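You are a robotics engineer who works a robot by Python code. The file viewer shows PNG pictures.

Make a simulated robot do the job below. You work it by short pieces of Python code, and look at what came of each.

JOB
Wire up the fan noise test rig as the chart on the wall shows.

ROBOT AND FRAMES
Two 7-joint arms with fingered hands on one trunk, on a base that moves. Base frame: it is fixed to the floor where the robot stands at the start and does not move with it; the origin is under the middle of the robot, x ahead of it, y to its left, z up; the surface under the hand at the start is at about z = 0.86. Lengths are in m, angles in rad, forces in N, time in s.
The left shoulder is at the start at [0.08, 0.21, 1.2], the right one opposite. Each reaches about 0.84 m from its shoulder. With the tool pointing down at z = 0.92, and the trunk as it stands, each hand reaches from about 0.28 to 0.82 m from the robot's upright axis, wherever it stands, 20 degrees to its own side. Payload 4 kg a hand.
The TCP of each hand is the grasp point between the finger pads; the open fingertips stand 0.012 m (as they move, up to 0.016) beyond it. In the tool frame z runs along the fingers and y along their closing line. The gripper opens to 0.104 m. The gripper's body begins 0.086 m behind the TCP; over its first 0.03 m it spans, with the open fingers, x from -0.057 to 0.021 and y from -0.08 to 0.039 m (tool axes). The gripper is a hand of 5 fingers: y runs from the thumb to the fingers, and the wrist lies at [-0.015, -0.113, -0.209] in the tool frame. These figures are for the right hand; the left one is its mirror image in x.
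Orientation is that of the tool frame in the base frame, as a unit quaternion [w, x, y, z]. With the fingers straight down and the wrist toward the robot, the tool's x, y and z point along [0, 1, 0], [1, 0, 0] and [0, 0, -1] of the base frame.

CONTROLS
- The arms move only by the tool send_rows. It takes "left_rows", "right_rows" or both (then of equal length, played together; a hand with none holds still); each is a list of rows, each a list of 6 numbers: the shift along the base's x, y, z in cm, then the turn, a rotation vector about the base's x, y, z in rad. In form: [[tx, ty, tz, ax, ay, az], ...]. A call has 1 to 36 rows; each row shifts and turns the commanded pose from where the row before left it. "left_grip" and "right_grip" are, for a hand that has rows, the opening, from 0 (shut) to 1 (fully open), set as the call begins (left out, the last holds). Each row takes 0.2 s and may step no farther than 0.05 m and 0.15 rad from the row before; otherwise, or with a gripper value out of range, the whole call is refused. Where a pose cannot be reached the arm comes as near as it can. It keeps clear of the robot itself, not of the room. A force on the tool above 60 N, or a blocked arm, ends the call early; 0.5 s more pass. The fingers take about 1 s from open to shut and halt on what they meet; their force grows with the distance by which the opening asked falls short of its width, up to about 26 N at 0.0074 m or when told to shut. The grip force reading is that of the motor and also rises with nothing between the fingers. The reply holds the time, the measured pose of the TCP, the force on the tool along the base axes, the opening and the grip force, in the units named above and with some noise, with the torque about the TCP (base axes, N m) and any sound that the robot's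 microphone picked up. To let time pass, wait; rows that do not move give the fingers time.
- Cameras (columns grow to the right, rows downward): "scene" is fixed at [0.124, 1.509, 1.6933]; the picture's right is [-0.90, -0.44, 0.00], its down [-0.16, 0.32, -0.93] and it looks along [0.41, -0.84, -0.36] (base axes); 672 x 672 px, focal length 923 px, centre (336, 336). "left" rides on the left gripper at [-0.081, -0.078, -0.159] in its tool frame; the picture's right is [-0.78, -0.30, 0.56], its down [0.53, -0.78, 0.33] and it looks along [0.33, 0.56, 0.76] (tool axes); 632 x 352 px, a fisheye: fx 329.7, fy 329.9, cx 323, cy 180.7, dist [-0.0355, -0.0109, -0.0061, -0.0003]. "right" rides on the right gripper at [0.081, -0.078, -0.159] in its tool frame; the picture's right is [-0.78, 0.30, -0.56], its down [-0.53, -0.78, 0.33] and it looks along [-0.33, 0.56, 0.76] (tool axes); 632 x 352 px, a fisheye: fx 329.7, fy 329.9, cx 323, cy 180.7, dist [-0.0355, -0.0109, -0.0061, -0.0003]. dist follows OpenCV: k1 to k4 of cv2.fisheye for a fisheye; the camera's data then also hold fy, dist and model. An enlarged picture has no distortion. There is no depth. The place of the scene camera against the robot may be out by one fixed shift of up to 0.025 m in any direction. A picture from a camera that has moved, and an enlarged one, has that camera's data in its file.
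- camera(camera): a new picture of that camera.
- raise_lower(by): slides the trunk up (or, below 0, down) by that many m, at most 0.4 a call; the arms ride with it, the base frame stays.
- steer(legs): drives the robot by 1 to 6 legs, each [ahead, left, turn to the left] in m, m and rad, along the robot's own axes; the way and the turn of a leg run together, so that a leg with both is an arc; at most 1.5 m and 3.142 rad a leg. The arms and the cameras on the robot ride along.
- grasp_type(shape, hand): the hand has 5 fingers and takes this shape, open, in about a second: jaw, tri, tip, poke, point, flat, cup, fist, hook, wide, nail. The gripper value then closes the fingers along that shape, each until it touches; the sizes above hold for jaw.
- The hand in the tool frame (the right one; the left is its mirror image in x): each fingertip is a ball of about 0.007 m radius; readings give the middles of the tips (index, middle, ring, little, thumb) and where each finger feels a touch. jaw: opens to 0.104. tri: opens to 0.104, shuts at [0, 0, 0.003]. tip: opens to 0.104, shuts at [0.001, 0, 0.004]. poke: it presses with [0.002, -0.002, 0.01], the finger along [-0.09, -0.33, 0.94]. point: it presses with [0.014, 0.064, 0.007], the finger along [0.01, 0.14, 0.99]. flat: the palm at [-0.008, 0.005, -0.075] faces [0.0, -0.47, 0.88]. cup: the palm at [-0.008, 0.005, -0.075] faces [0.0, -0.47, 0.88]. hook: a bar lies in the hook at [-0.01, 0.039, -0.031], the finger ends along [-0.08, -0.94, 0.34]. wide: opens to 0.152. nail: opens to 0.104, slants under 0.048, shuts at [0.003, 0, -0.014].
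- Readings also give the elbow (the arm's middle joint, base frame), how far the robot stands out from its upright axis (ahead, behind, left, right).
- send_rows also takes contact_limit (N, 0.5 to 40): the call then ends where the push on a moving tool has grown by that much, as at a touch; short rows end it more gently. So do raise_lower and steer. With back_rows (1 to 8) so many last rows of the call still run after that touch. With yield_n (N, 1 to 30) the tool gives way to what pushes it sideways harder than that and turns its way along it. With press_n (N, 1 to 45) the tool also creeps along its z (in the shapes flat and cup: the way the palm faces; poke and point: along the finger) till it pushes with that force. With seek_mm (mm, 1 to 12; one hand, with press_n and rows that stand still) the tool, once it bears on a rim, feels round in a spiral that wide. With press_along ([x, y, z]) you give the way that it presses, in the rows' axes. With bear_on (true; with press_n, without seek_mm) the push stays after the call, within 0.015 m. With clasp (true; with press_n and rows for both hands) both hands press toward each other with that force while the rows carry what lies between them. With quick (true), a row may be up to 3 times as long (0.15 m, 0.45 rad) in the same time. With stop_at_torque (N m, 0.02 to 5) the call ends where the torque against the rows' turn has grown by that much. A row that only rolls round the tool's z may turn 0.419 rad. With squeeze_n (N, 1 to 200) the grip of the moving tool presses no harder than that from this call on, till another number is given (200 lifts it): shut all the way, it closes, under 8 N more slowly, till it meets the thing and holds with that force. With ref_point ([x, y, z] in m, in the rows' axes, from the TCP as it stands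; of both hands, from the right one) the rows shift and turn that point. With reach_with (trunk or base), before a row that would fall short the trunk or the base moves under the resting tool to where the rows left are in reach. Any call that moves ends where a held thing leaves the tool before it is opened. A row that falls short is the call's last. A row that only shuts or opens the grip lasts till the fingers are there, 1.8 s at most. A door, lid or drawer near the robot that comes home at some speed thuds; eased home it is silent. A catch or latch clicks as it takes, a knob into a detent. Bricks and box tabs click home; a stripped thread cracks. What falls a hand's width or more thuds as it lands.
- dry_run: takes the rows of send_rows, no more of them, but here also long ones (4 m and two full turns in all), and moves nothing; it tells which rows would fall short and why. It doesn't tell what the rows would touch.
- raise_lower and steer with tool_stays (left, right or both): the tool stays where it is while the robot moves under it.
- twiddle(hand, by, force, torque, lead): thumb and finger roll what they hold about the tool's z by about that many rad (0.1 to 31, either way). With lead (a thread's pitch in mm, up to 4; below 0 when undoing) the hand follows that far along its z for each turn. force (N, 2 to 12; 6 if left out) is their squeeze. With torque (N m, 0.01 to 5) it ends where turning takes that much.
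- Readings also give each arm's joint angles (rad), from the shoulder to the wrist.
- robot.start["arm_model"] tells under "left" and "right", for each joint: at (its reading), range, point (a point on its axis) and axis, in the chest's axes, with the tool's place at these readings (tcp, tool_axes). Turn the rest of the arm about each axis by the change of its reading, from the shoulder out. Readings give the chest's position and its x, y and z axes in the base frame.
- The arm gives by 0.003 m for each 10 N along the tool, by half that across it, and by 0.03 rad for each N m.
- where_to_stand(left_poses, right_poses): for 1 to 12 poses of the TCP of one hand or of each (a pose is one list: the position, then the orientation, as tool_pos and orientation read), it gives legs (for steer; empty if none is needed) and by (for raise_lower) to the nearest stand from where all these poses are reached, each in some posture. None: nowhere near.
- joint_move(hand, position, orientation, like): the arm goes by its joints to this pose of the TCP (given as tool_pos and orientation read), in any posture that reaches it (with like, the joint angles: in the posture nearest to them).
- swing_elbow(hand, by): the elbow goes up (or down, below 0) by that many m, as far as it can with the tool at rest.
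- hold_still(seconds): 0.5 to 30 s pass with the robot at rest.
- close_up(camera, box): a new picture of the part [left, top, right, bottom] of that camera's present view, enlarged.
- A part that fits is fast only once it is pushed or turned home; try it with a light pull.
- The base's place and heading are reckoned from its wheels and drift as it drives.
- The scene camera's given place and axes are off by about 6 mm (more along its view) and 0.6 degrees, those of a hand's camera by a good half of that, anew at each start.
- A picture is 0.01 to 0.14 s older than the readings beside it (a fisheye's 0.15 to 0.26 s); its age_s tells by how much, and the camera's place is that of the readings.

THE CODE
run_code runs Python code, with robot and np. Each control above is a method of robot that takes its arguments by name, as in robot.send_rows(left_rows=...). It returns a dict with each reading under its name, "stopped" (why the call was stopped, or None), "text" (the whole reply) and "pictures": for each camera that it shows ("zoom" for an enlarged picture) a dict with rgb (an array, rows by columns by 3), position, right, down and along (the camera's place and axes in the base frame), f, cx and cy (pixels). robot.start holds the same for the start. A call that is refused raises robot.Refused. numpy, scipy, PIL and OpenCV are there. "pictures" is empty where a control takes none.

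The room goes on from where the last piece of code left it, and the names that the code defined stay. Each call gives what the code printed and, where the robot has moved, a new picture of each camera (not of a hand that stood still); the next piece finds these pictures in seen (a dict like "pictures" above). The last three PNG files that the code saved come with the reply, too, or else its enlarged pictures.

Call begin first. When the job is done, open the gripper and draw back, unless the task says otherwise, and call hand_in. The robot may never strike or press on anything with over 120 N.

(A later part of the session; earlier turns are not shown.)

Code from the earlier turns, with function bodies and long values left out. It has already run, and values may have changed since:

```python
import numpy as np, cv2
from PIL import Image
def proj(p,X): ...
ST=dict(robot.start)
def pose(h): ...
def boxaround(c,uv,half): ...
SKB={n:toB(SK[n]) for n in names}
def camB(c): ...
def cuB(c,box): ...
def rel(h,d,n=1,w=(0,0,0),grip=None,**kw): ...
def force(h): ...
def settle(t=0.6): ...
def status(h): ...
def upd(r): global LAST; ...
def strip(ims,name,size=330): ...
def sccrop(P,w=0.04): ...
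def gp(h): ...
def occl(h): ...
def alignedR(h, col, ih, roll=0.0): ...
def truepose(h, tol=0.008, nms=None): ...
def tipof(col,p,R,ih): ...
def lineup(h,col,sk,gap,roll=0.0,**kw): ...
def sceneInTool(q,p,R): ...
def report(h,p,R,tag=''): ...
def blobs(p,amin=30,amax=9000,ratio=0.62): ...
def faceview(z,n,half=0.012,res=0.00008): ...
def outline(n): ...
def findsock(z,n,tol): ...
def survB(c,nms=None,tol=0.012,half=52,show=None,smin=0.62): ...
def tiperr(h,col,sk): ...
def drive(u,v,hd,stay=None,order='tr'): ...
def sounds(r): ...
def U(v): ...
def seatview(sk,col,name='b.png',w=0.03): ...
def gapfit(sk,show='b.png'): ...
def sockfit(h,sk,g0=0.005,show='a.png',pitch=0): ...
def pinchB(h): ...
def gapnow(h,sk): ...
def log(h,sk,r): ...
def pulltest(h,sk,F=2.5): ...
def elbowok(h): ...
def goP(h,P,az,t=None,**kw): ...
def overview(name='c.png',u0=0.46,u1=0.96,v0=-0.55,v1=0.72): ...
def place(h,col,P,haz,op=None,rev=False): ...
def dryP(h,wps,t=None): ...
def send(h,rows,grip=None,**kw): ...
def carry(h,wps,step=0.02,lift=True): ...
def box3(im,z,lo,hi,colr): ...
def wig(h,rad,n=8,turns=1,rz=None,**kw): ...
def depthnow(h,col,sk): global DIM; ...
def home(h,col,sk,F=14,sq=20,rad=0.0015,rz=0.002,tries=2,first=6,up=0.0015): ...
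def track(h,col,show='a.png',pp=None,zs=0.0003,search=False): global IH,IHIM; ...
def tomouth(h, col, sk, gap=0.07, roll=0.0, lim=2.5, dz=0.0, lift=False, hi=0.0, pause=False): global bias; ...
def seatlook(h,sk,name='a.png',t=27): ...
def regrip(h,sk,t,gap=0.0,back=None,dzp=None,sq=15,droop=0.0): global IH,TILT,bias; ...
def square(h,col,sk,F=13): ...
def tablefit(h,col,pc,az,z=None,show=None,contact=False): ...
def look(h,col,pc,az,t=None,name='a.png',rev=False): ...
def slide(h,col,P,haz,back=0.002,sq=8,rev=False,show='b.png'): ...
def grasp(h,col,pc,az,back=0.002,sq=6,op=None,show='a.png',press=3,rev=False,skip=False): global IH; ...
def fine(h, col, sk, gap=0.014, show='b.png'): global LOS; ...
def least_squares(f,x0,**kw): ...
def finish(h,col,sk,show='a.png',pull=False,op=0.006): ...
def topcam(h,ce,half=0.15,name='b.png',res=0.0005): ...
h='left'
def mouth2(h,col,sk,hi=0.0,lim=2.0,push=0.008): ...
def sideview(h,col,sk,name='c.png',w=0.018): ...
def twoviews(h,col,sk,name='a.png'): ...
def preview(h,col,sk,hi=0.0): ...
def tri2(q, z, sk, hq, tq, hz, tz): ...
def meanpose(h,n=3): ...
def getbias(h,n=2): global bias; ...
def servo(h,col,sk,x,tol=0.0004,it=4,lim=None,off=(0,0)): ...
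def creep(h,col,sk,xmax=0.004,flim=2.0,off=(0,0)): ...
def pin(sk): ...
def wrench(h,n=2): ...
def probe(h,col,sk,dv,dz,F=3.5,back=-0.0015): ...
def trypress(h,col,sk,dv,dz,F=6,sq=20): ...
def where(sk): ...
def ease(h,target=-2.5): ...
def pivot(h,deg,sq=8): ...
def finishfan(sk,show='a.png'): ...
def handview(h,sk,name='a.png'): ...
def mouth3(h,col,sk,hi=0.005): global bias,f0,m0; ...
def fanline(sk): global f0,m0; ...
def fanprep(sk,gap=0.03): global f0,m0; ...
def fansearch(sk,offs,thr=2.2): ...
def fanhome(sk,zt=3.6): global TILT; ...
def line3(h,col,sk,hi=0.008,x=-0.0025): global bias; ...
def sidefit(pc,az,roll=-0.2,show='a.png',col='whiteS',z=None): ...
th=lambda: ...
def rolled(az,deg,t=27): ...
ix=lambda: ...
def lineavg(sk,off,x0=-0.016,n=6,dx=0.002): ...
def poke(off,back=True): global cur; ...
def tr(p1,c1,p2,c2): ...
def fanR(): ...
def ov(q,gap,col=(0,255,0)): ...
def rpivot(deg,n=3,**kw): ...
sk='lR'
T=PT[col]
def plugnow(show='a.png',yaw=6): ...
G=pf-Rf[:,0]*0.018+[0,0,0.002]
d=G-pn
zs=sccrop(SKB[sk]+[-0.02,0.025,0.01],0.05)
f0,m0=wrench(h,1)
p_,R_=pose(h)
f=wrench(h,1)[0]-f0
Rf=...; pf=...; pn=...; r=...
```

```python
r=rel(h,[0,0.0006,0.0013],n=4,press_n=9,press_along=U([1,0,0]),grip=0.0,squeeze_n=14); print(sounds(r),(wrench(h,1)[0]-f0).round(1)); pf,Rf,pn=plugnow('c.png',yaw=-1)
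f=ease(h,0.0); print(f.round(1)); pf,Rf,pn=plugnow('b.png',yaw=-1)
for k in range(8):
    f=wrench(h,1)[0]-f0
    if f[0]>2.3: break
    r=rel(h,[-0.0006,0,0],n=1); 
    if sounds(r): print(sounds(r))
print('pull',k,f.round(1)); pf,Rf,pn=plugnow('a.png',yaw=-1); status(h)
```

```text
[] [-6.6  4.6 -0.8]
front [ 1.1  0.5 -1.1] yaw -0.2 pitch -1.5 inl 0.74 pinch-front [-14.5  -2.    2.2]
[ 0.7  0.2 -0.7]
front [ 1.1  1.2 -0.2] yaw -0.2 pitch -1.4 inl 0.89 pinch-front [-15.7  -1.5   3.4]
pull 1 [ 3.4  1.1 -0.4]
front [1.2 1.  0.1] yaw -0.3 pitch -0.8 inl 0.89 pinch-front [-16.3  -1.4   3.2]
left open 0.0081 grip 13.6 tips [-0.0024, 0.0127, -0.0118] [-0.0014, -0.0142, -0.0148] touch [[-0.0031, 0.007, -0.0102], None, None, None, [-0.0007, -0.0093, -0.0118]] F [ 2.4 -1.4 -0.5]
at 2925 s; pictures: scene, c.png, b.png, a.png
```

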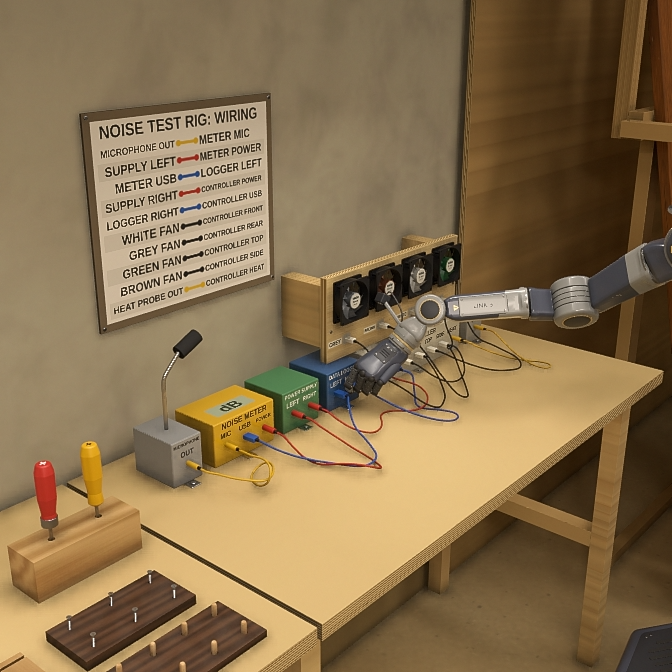

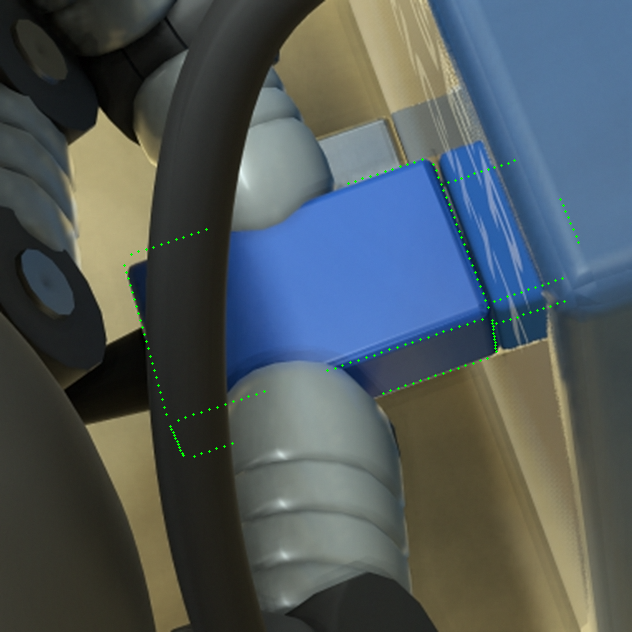

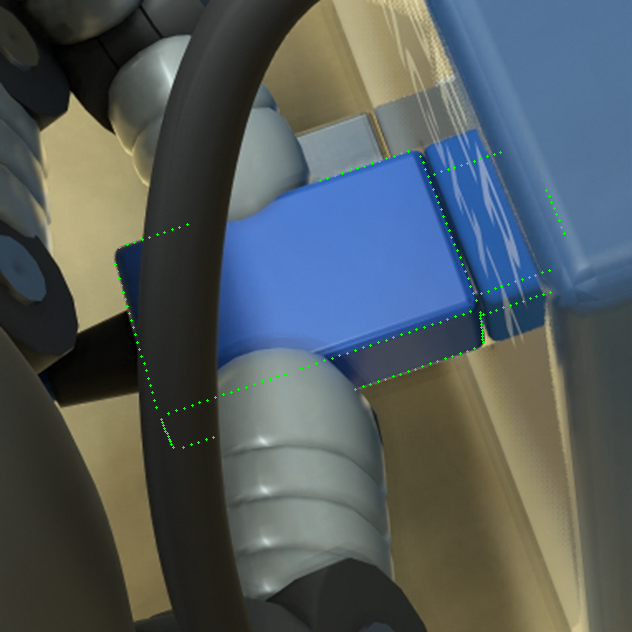

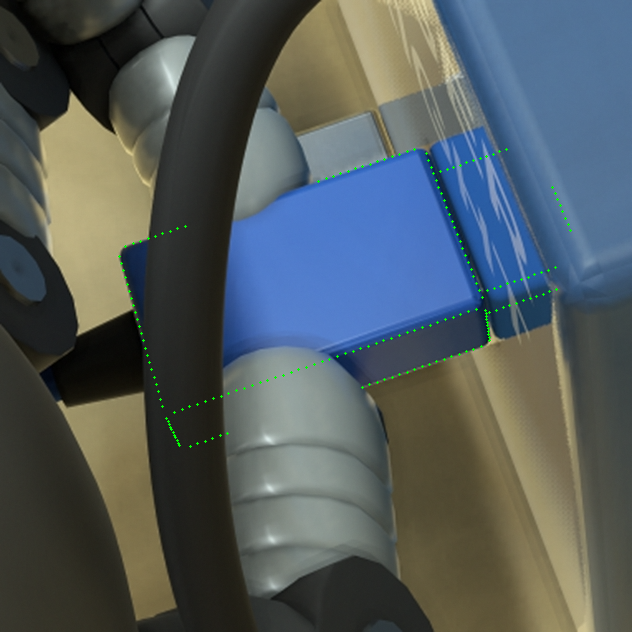

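```python
r=rel(h,[0,0,-0.0002],n=5,press_n=7,press_along=U([1,0,0])); print(sounds(r),(wrench(h,1)[0]-f0).round(1))
f=ease(h,-1.0); print(f.round(1)); pf,Rf,pn=plugnow('c.png',yaw=0)
rel(h,[0,0,0],n=5,grip=(T['w']+0.007)/0.104); settle(0.5)
r=rel(h,[-0.006,0.001,0.026],n=6,contact_limit=3); print(r['stopped'])
r=rel(h,[-0.012,0.026,0.002],n=5,contact_limit=3); print(r['stopped']); settle(0.5); pf,Rf,pn=plugnow('a.png',yaw=0)
goP(h,[0.85,0.125,0.945],0,step=0.012); goP(h,[0.80,0.16,1.02],0,step=0.015); settle(0.5); print(force(h))
a=sccrop(SKB['lR']-[0.012,0,0],0.025); b=sccrop(SKB['lL']-[0.012,0,0],0.025); c=sccrop(SKB['GREY']-[0.012,0,0],0.025); strip([a,b,c],'b.png',450)
```

```text
[] [-7.3 -1.2  0.6]
[-1.4  2.6 -0.8]
front [ 2.2 -0.6 -0.2] yaw -1.4 pitch 1.6 inl 0.84 pinch-front [-15.3  -0.7   1.7]
None
None
front [1.6 0.1 0.1] yaw 1.3 pitch -3.4 inl 0.78 pinch-front [-32.8  24.8  31. ]
[-0.1701  0.2666 -0.2   ]
at 2939 s; pictures: scene, left, c.png, a.png, b.png
```

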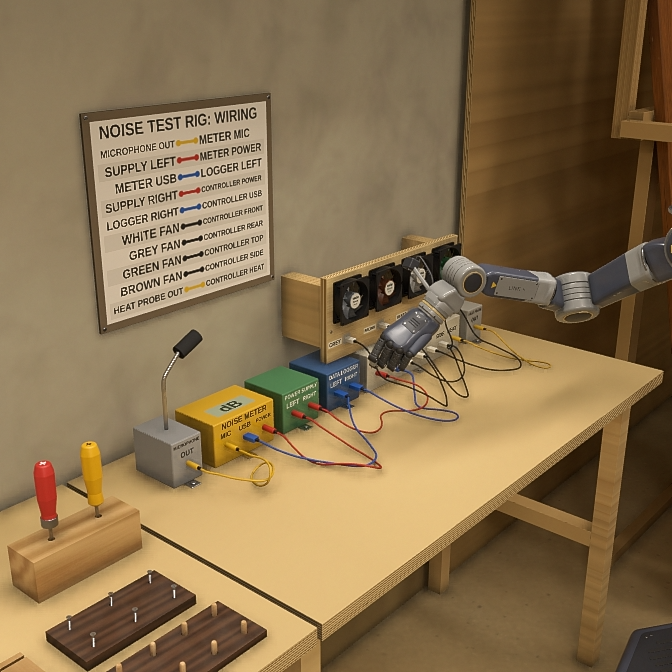

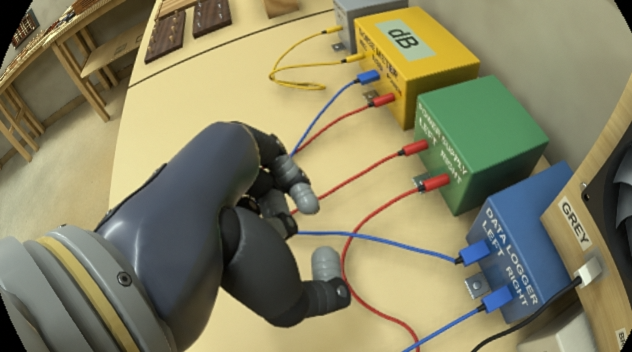

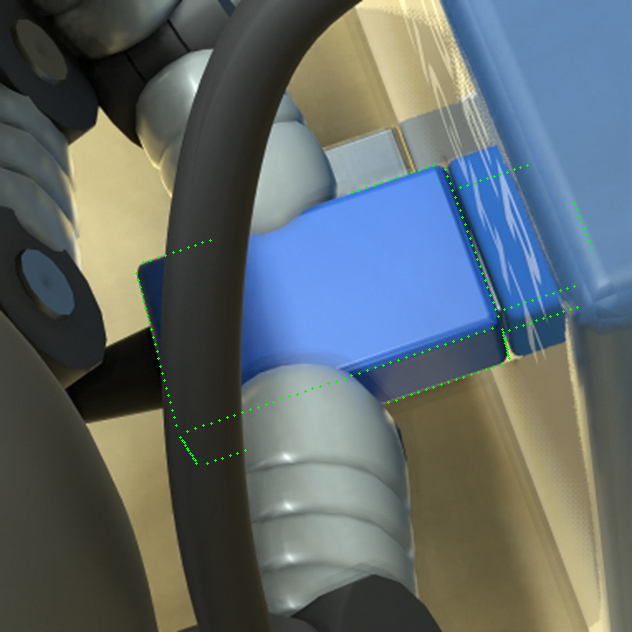

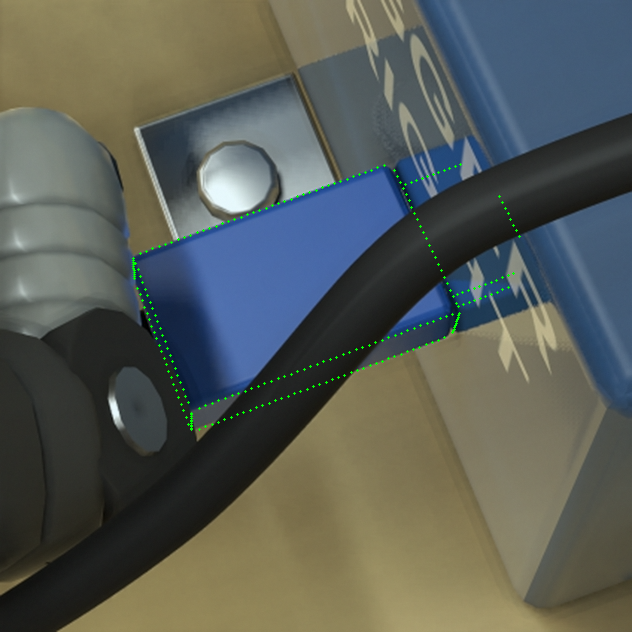

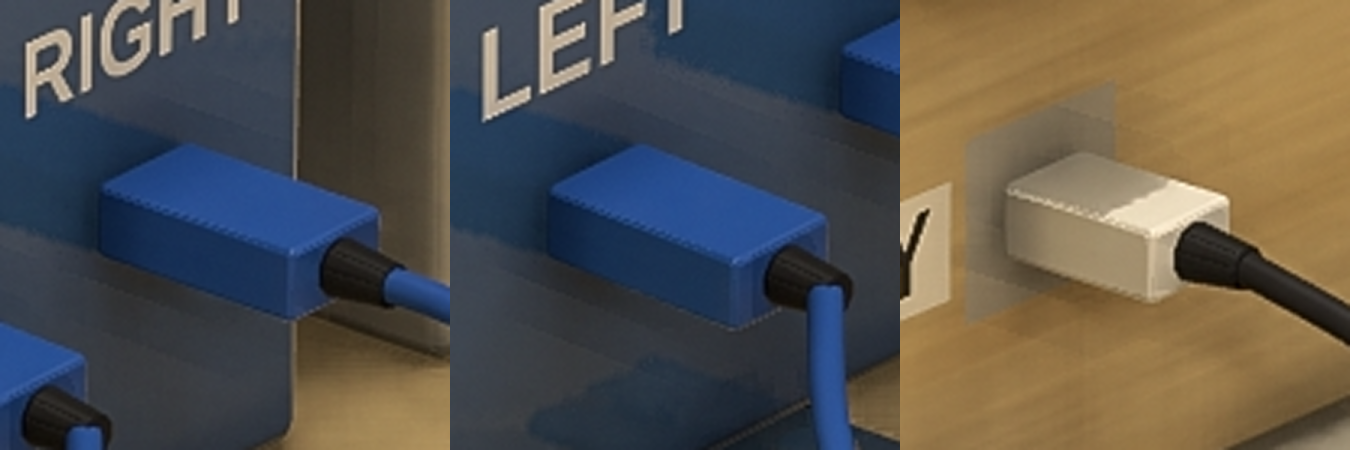

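```python
def tiles_of(names,half=0.022):
    out=[]; L=camB(h)
    for s in names:
        P=SKB[s]-[0.008,0,0]; uv=proj(L,P)
        if not (12<uv[0]<620 and 12<uv[1]<340): print(s,'out of view',uv); continue
        z=cuB(h,boxaround(h,uv,40)); c=proj(z,P); k=int(half*z['f']/np.linalg.norm(P-z['position']))
        im=cv2.getRectSubPix(z['rgb'],(2*k,2*k),(float(c[0]),float(c[1]))); im=cv2.resize(im,(400,400),interpolation=cv2.INTER_CUBIC); cv2.putText(im,s,(6,22),0,0.7,(255,255,255),2); out.append(im)
    return out
def sheet(t,name,n=3):
    t=list(t)
    while len(t)%n: t.append(np.zeros_like(t[0]))
    Image.fromarray(np.vstack([np.hstack(t[i:i+n]) for i in range(0,len(t),n)])).save(name)
dryP(h,[([0.87,0.24,1.0],0)],t=15)
goP(h,[0.87,0.24,1.0],0,t=15,step=0.015); settle(0.8); print(camB(h)['position'],elbowok(h))
sheet(tiles_of(['mic','mMIC','mUSB','mPOW','sL','sR']),'b.png')
```

```text
1 every row is in reach
[0.908  0.1565 1.1683] [ 0.6178 -0.1003  1.1547]
at 2942 s; pictures: scene, left, b.png
```

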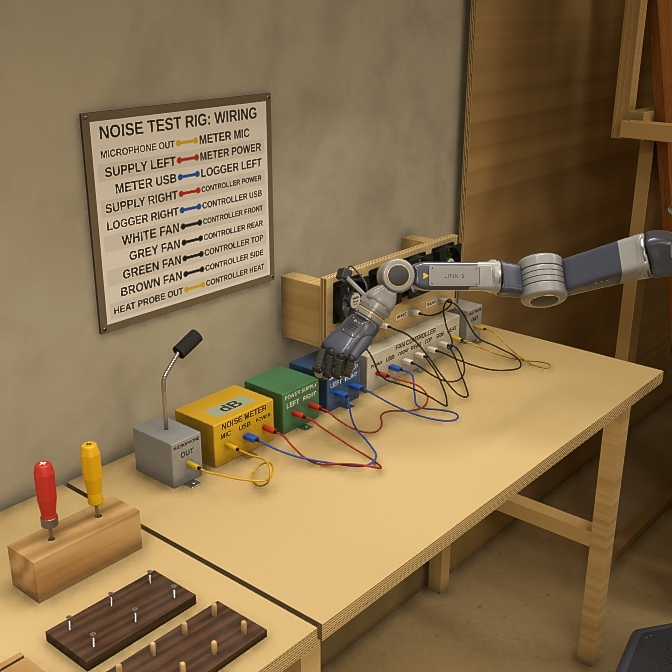

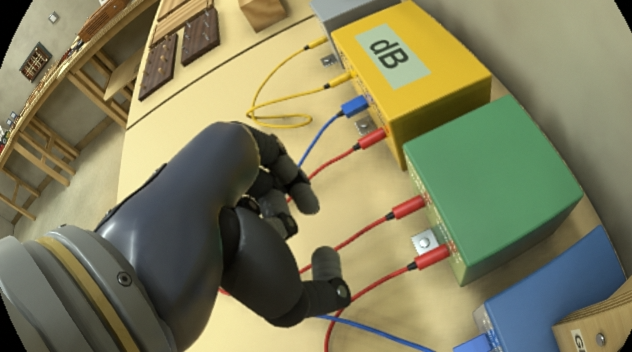

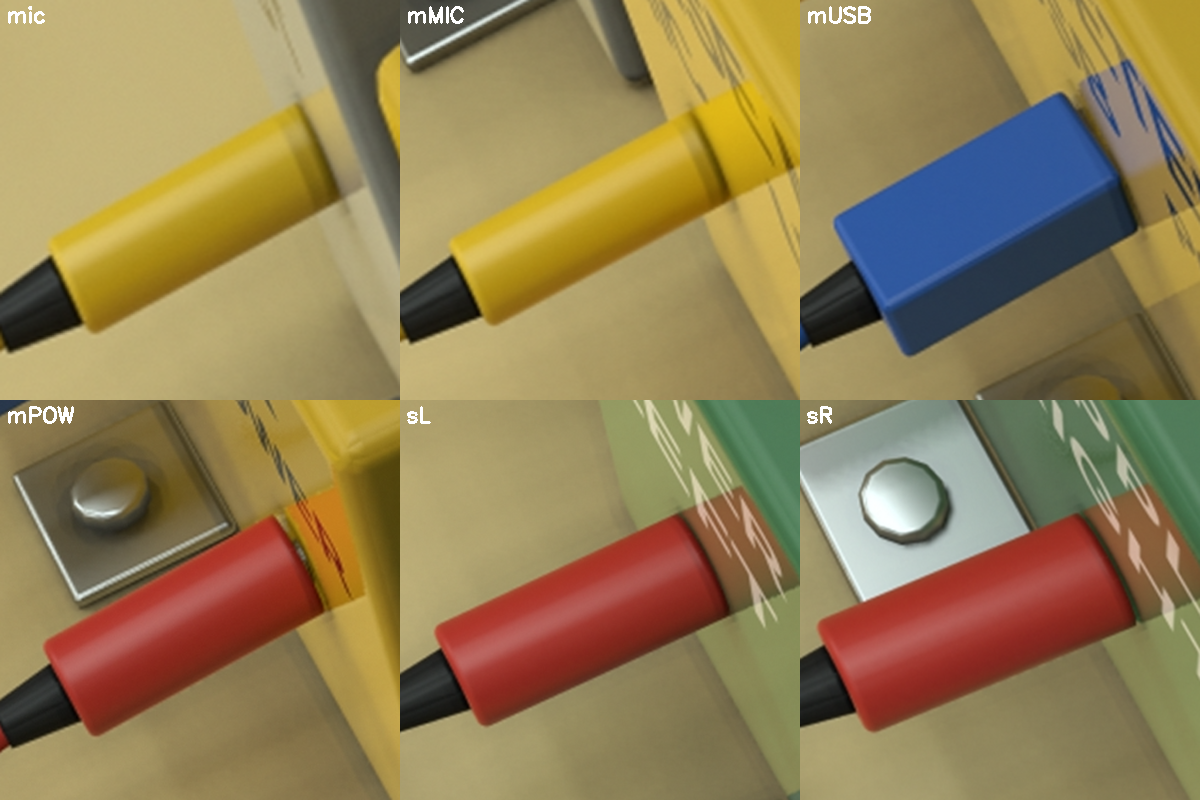

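```python
goP(h,[0.80,0.10,1.08],0,t=20,step=0.02); goP(h,[0.80,-0.12,1.09],0,t=15,step=0.02); goP(h,[0.845,-0.14,1.075],0,t=12,step=0.015); settle(0.8); print(camB(h)['position'],elbowok(h),force(h))
t1=tiles_of(['cPOW','cUSB','cFRONT','cREAR','GREY','BROWN'])
goP(h,[0.80,-0.2,1.09],0,t=15,step=0.015); goP(h,[0.80,-0.33,1.08],0,t=15,step=0.02); goP(h,[0.845,-0.33,1.06],0,t=12,step=0.015); settle(0.8); print(camB(h)['position'],elbowok(h),force(h))
t2=tiles_of(['cTOP','cSIDE','cHEAT','probe','WHITE','GREEN'])
sheet(t1,'a.png'); sheet(t2,'b.png')
```

```text
[ 0.8912 -0.222   1.2409] [ 0.5543 -0.356   1.1177] [-0.0487  0.194  -0.3   ]
[ 0.8932 -0.414   1.2257] [ 0.5192 -0.4056  1.1394] [ 0.0482  0.2183 -0.1   ]
at 2955 s; pictures: scene, left, a.png, b.png
```

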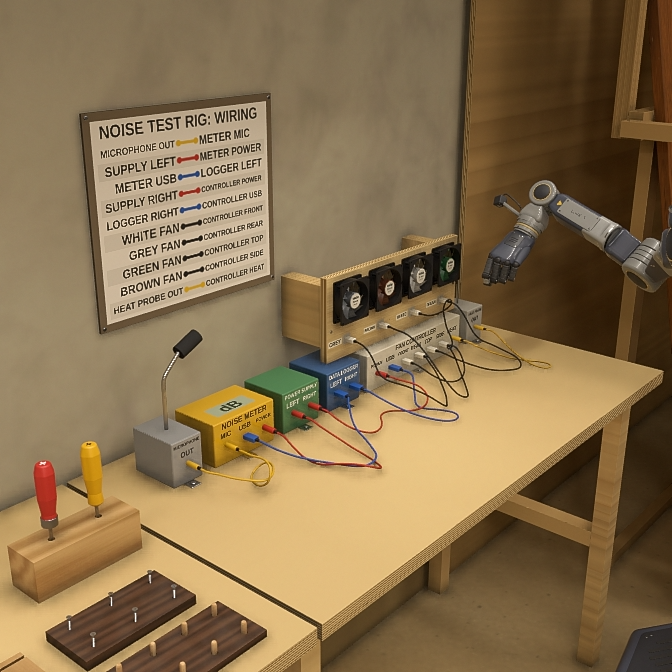

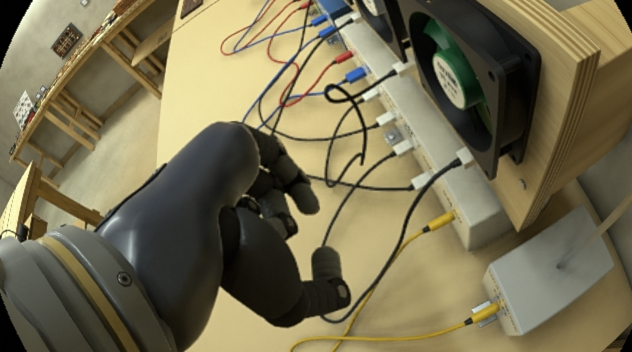

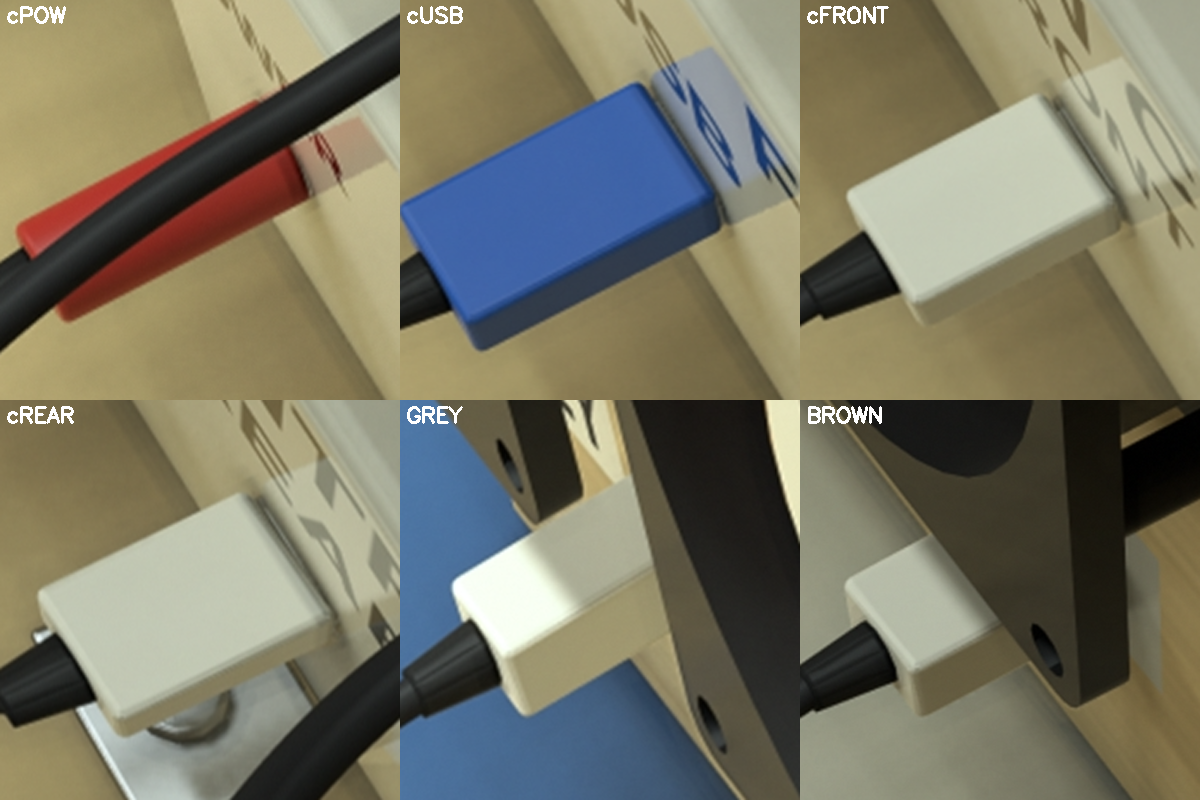

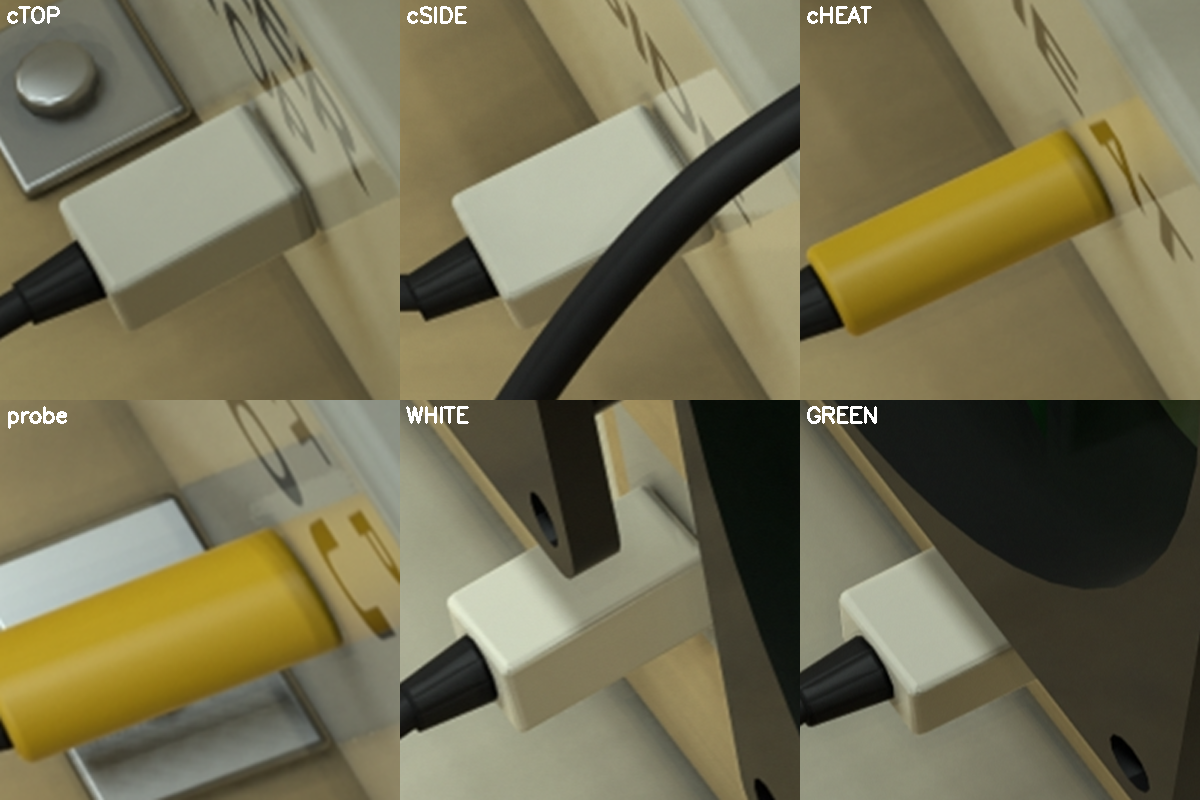

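```python
goP(h,[0.74,-0.33,1.10],-10,t=15,step=0.02)
dryP(h,[([0.60,-0.38,1.12],-35)],t=15)
goP(h,[0.60,-0.38,1.12],-35,t=15,step=0.02); rel(h,[0,0,0],n=6,grip=1.0); settle(1.0); status(h); print(elbowok(h))
upd(robot.hold_still(seconds=5))
c=cuB('scene',[70,85,285,340]); Image.fromarray(c['rgb']).save('a.png')
a=cuB('scene',[130,330,400,520]); b=cuB('scene',[325,270,560,440]); strip([a,b],'b.png',672)
overview('c.png')
print(ST['right_opening'],ST['right_contact_force'],ST['right_tool_pos'])
```

```text
2 every row is in reach
go: off by [-0.0038 -0.0009 -0.0013] 0.006
left open 0.1 grip 0.0 tips [0.0, 0.0583, 0.0031] [-0.0003, -0.0589, 0.0018] touch None F [-0.   0.5  0. ]
[ 0.269  -0.4252  1.097 ]
0.0148 [-0.5, -0.4, 0.5] [0.0781, -0.7273, 0.5175]
at 2971 s; pictures: scene, left, a.png, b.png, c.png
```

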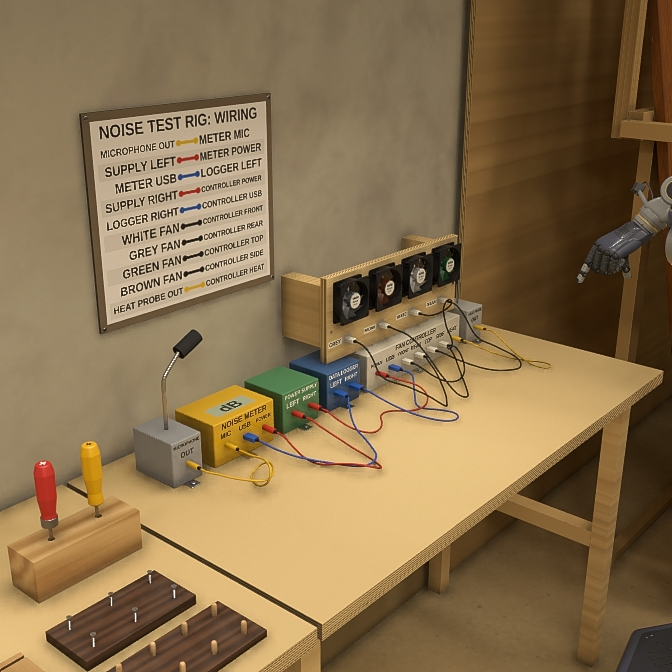

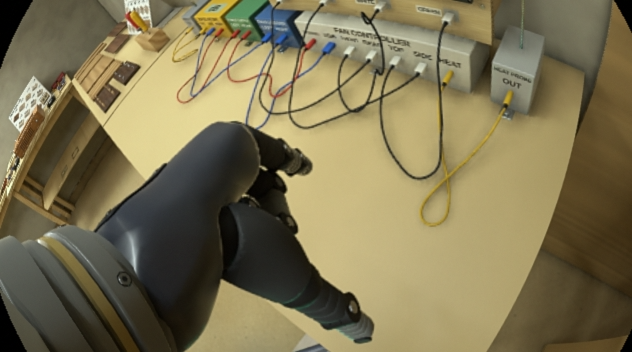

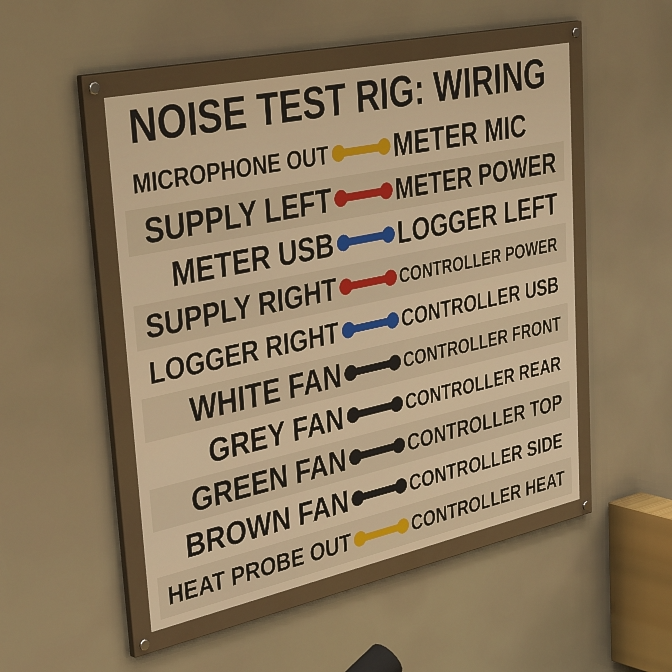

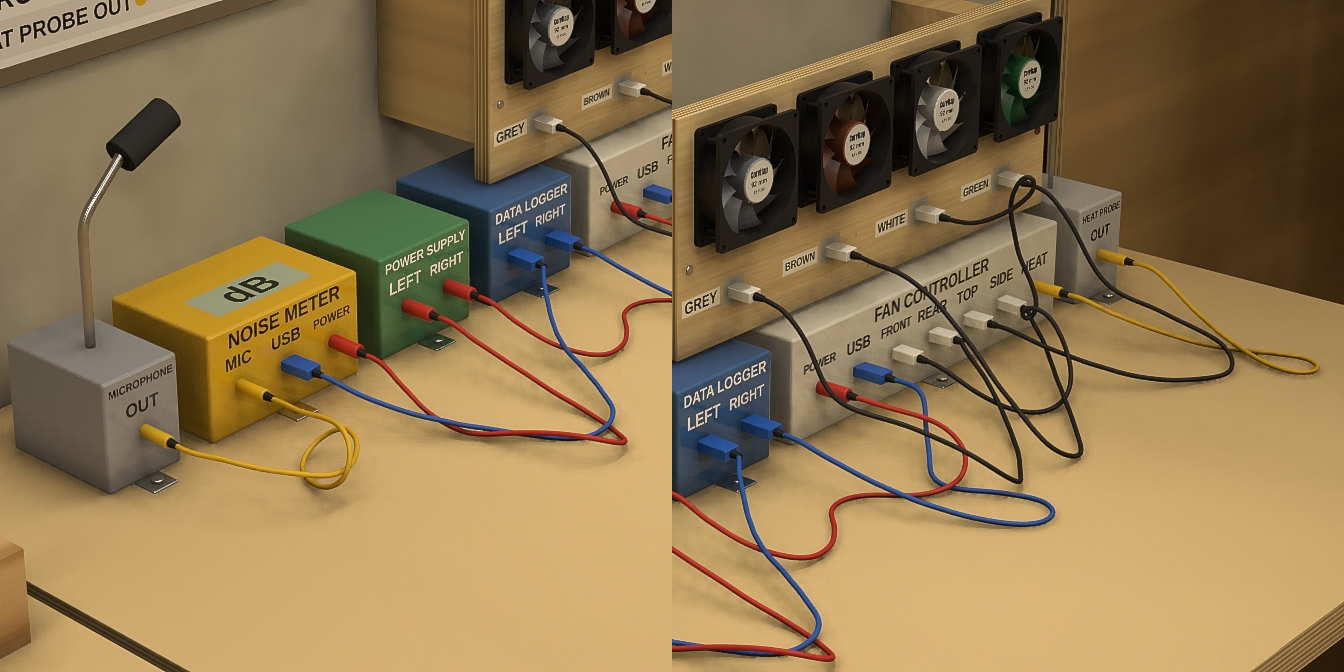

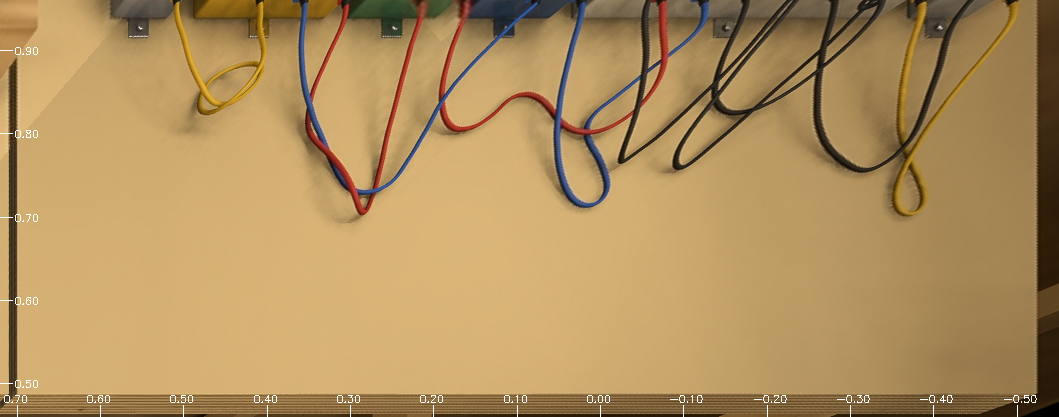

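```python
r=upd(robot.send_rows(right_rows=[[0,0,0,0,0,0]]*5,right_grip=0.6)); print(r['stopped'],r['right_opening'],r['right_contact_force'],sounds(r))
z=cuB(h,[240,0,480,200]); Image.fromarray(z['rgb']).save('a.png')
print({s:round(float(gapfit(s,show=None))*1000,1) for s in ('lR','lL','GREY','BROWN','WHITE','GREEN')})
```

```text
None 0.0599 [0.4, 0.4, -0.5] []
lR gap mm 0.3 score 3.5
lL gap mm 0.4 score 2.6
GREY gap mm 0.5 score 2.7
BROWN gap mm 0.6 score 3.3
WHITE gap mm 0.6 score 3.4
GREEN gap mm 0.2 score 2.8
{'lR': 0.3, 'lL': 0.4, 'GREY': 0.5, 'BROWN': 0.6, 'WHITE': 0.6, 'GREEN': 0.2}
at 2974 s; pictures: scene, right, a.png
```

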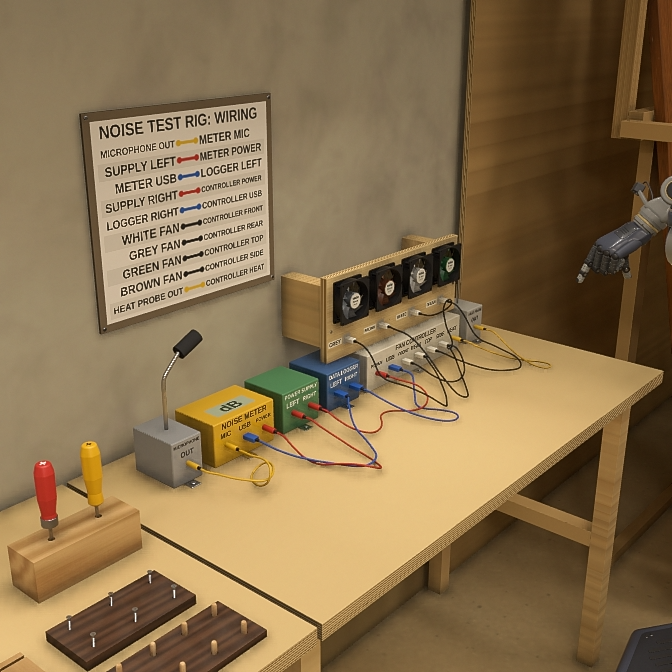

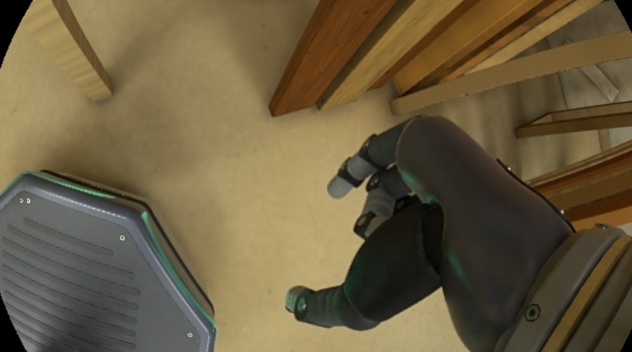

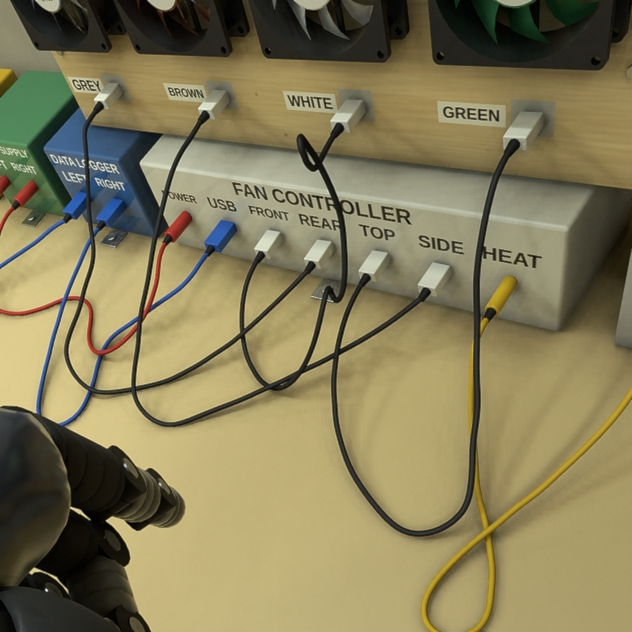

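Request:
hand_in()

```text
Handed in.
```

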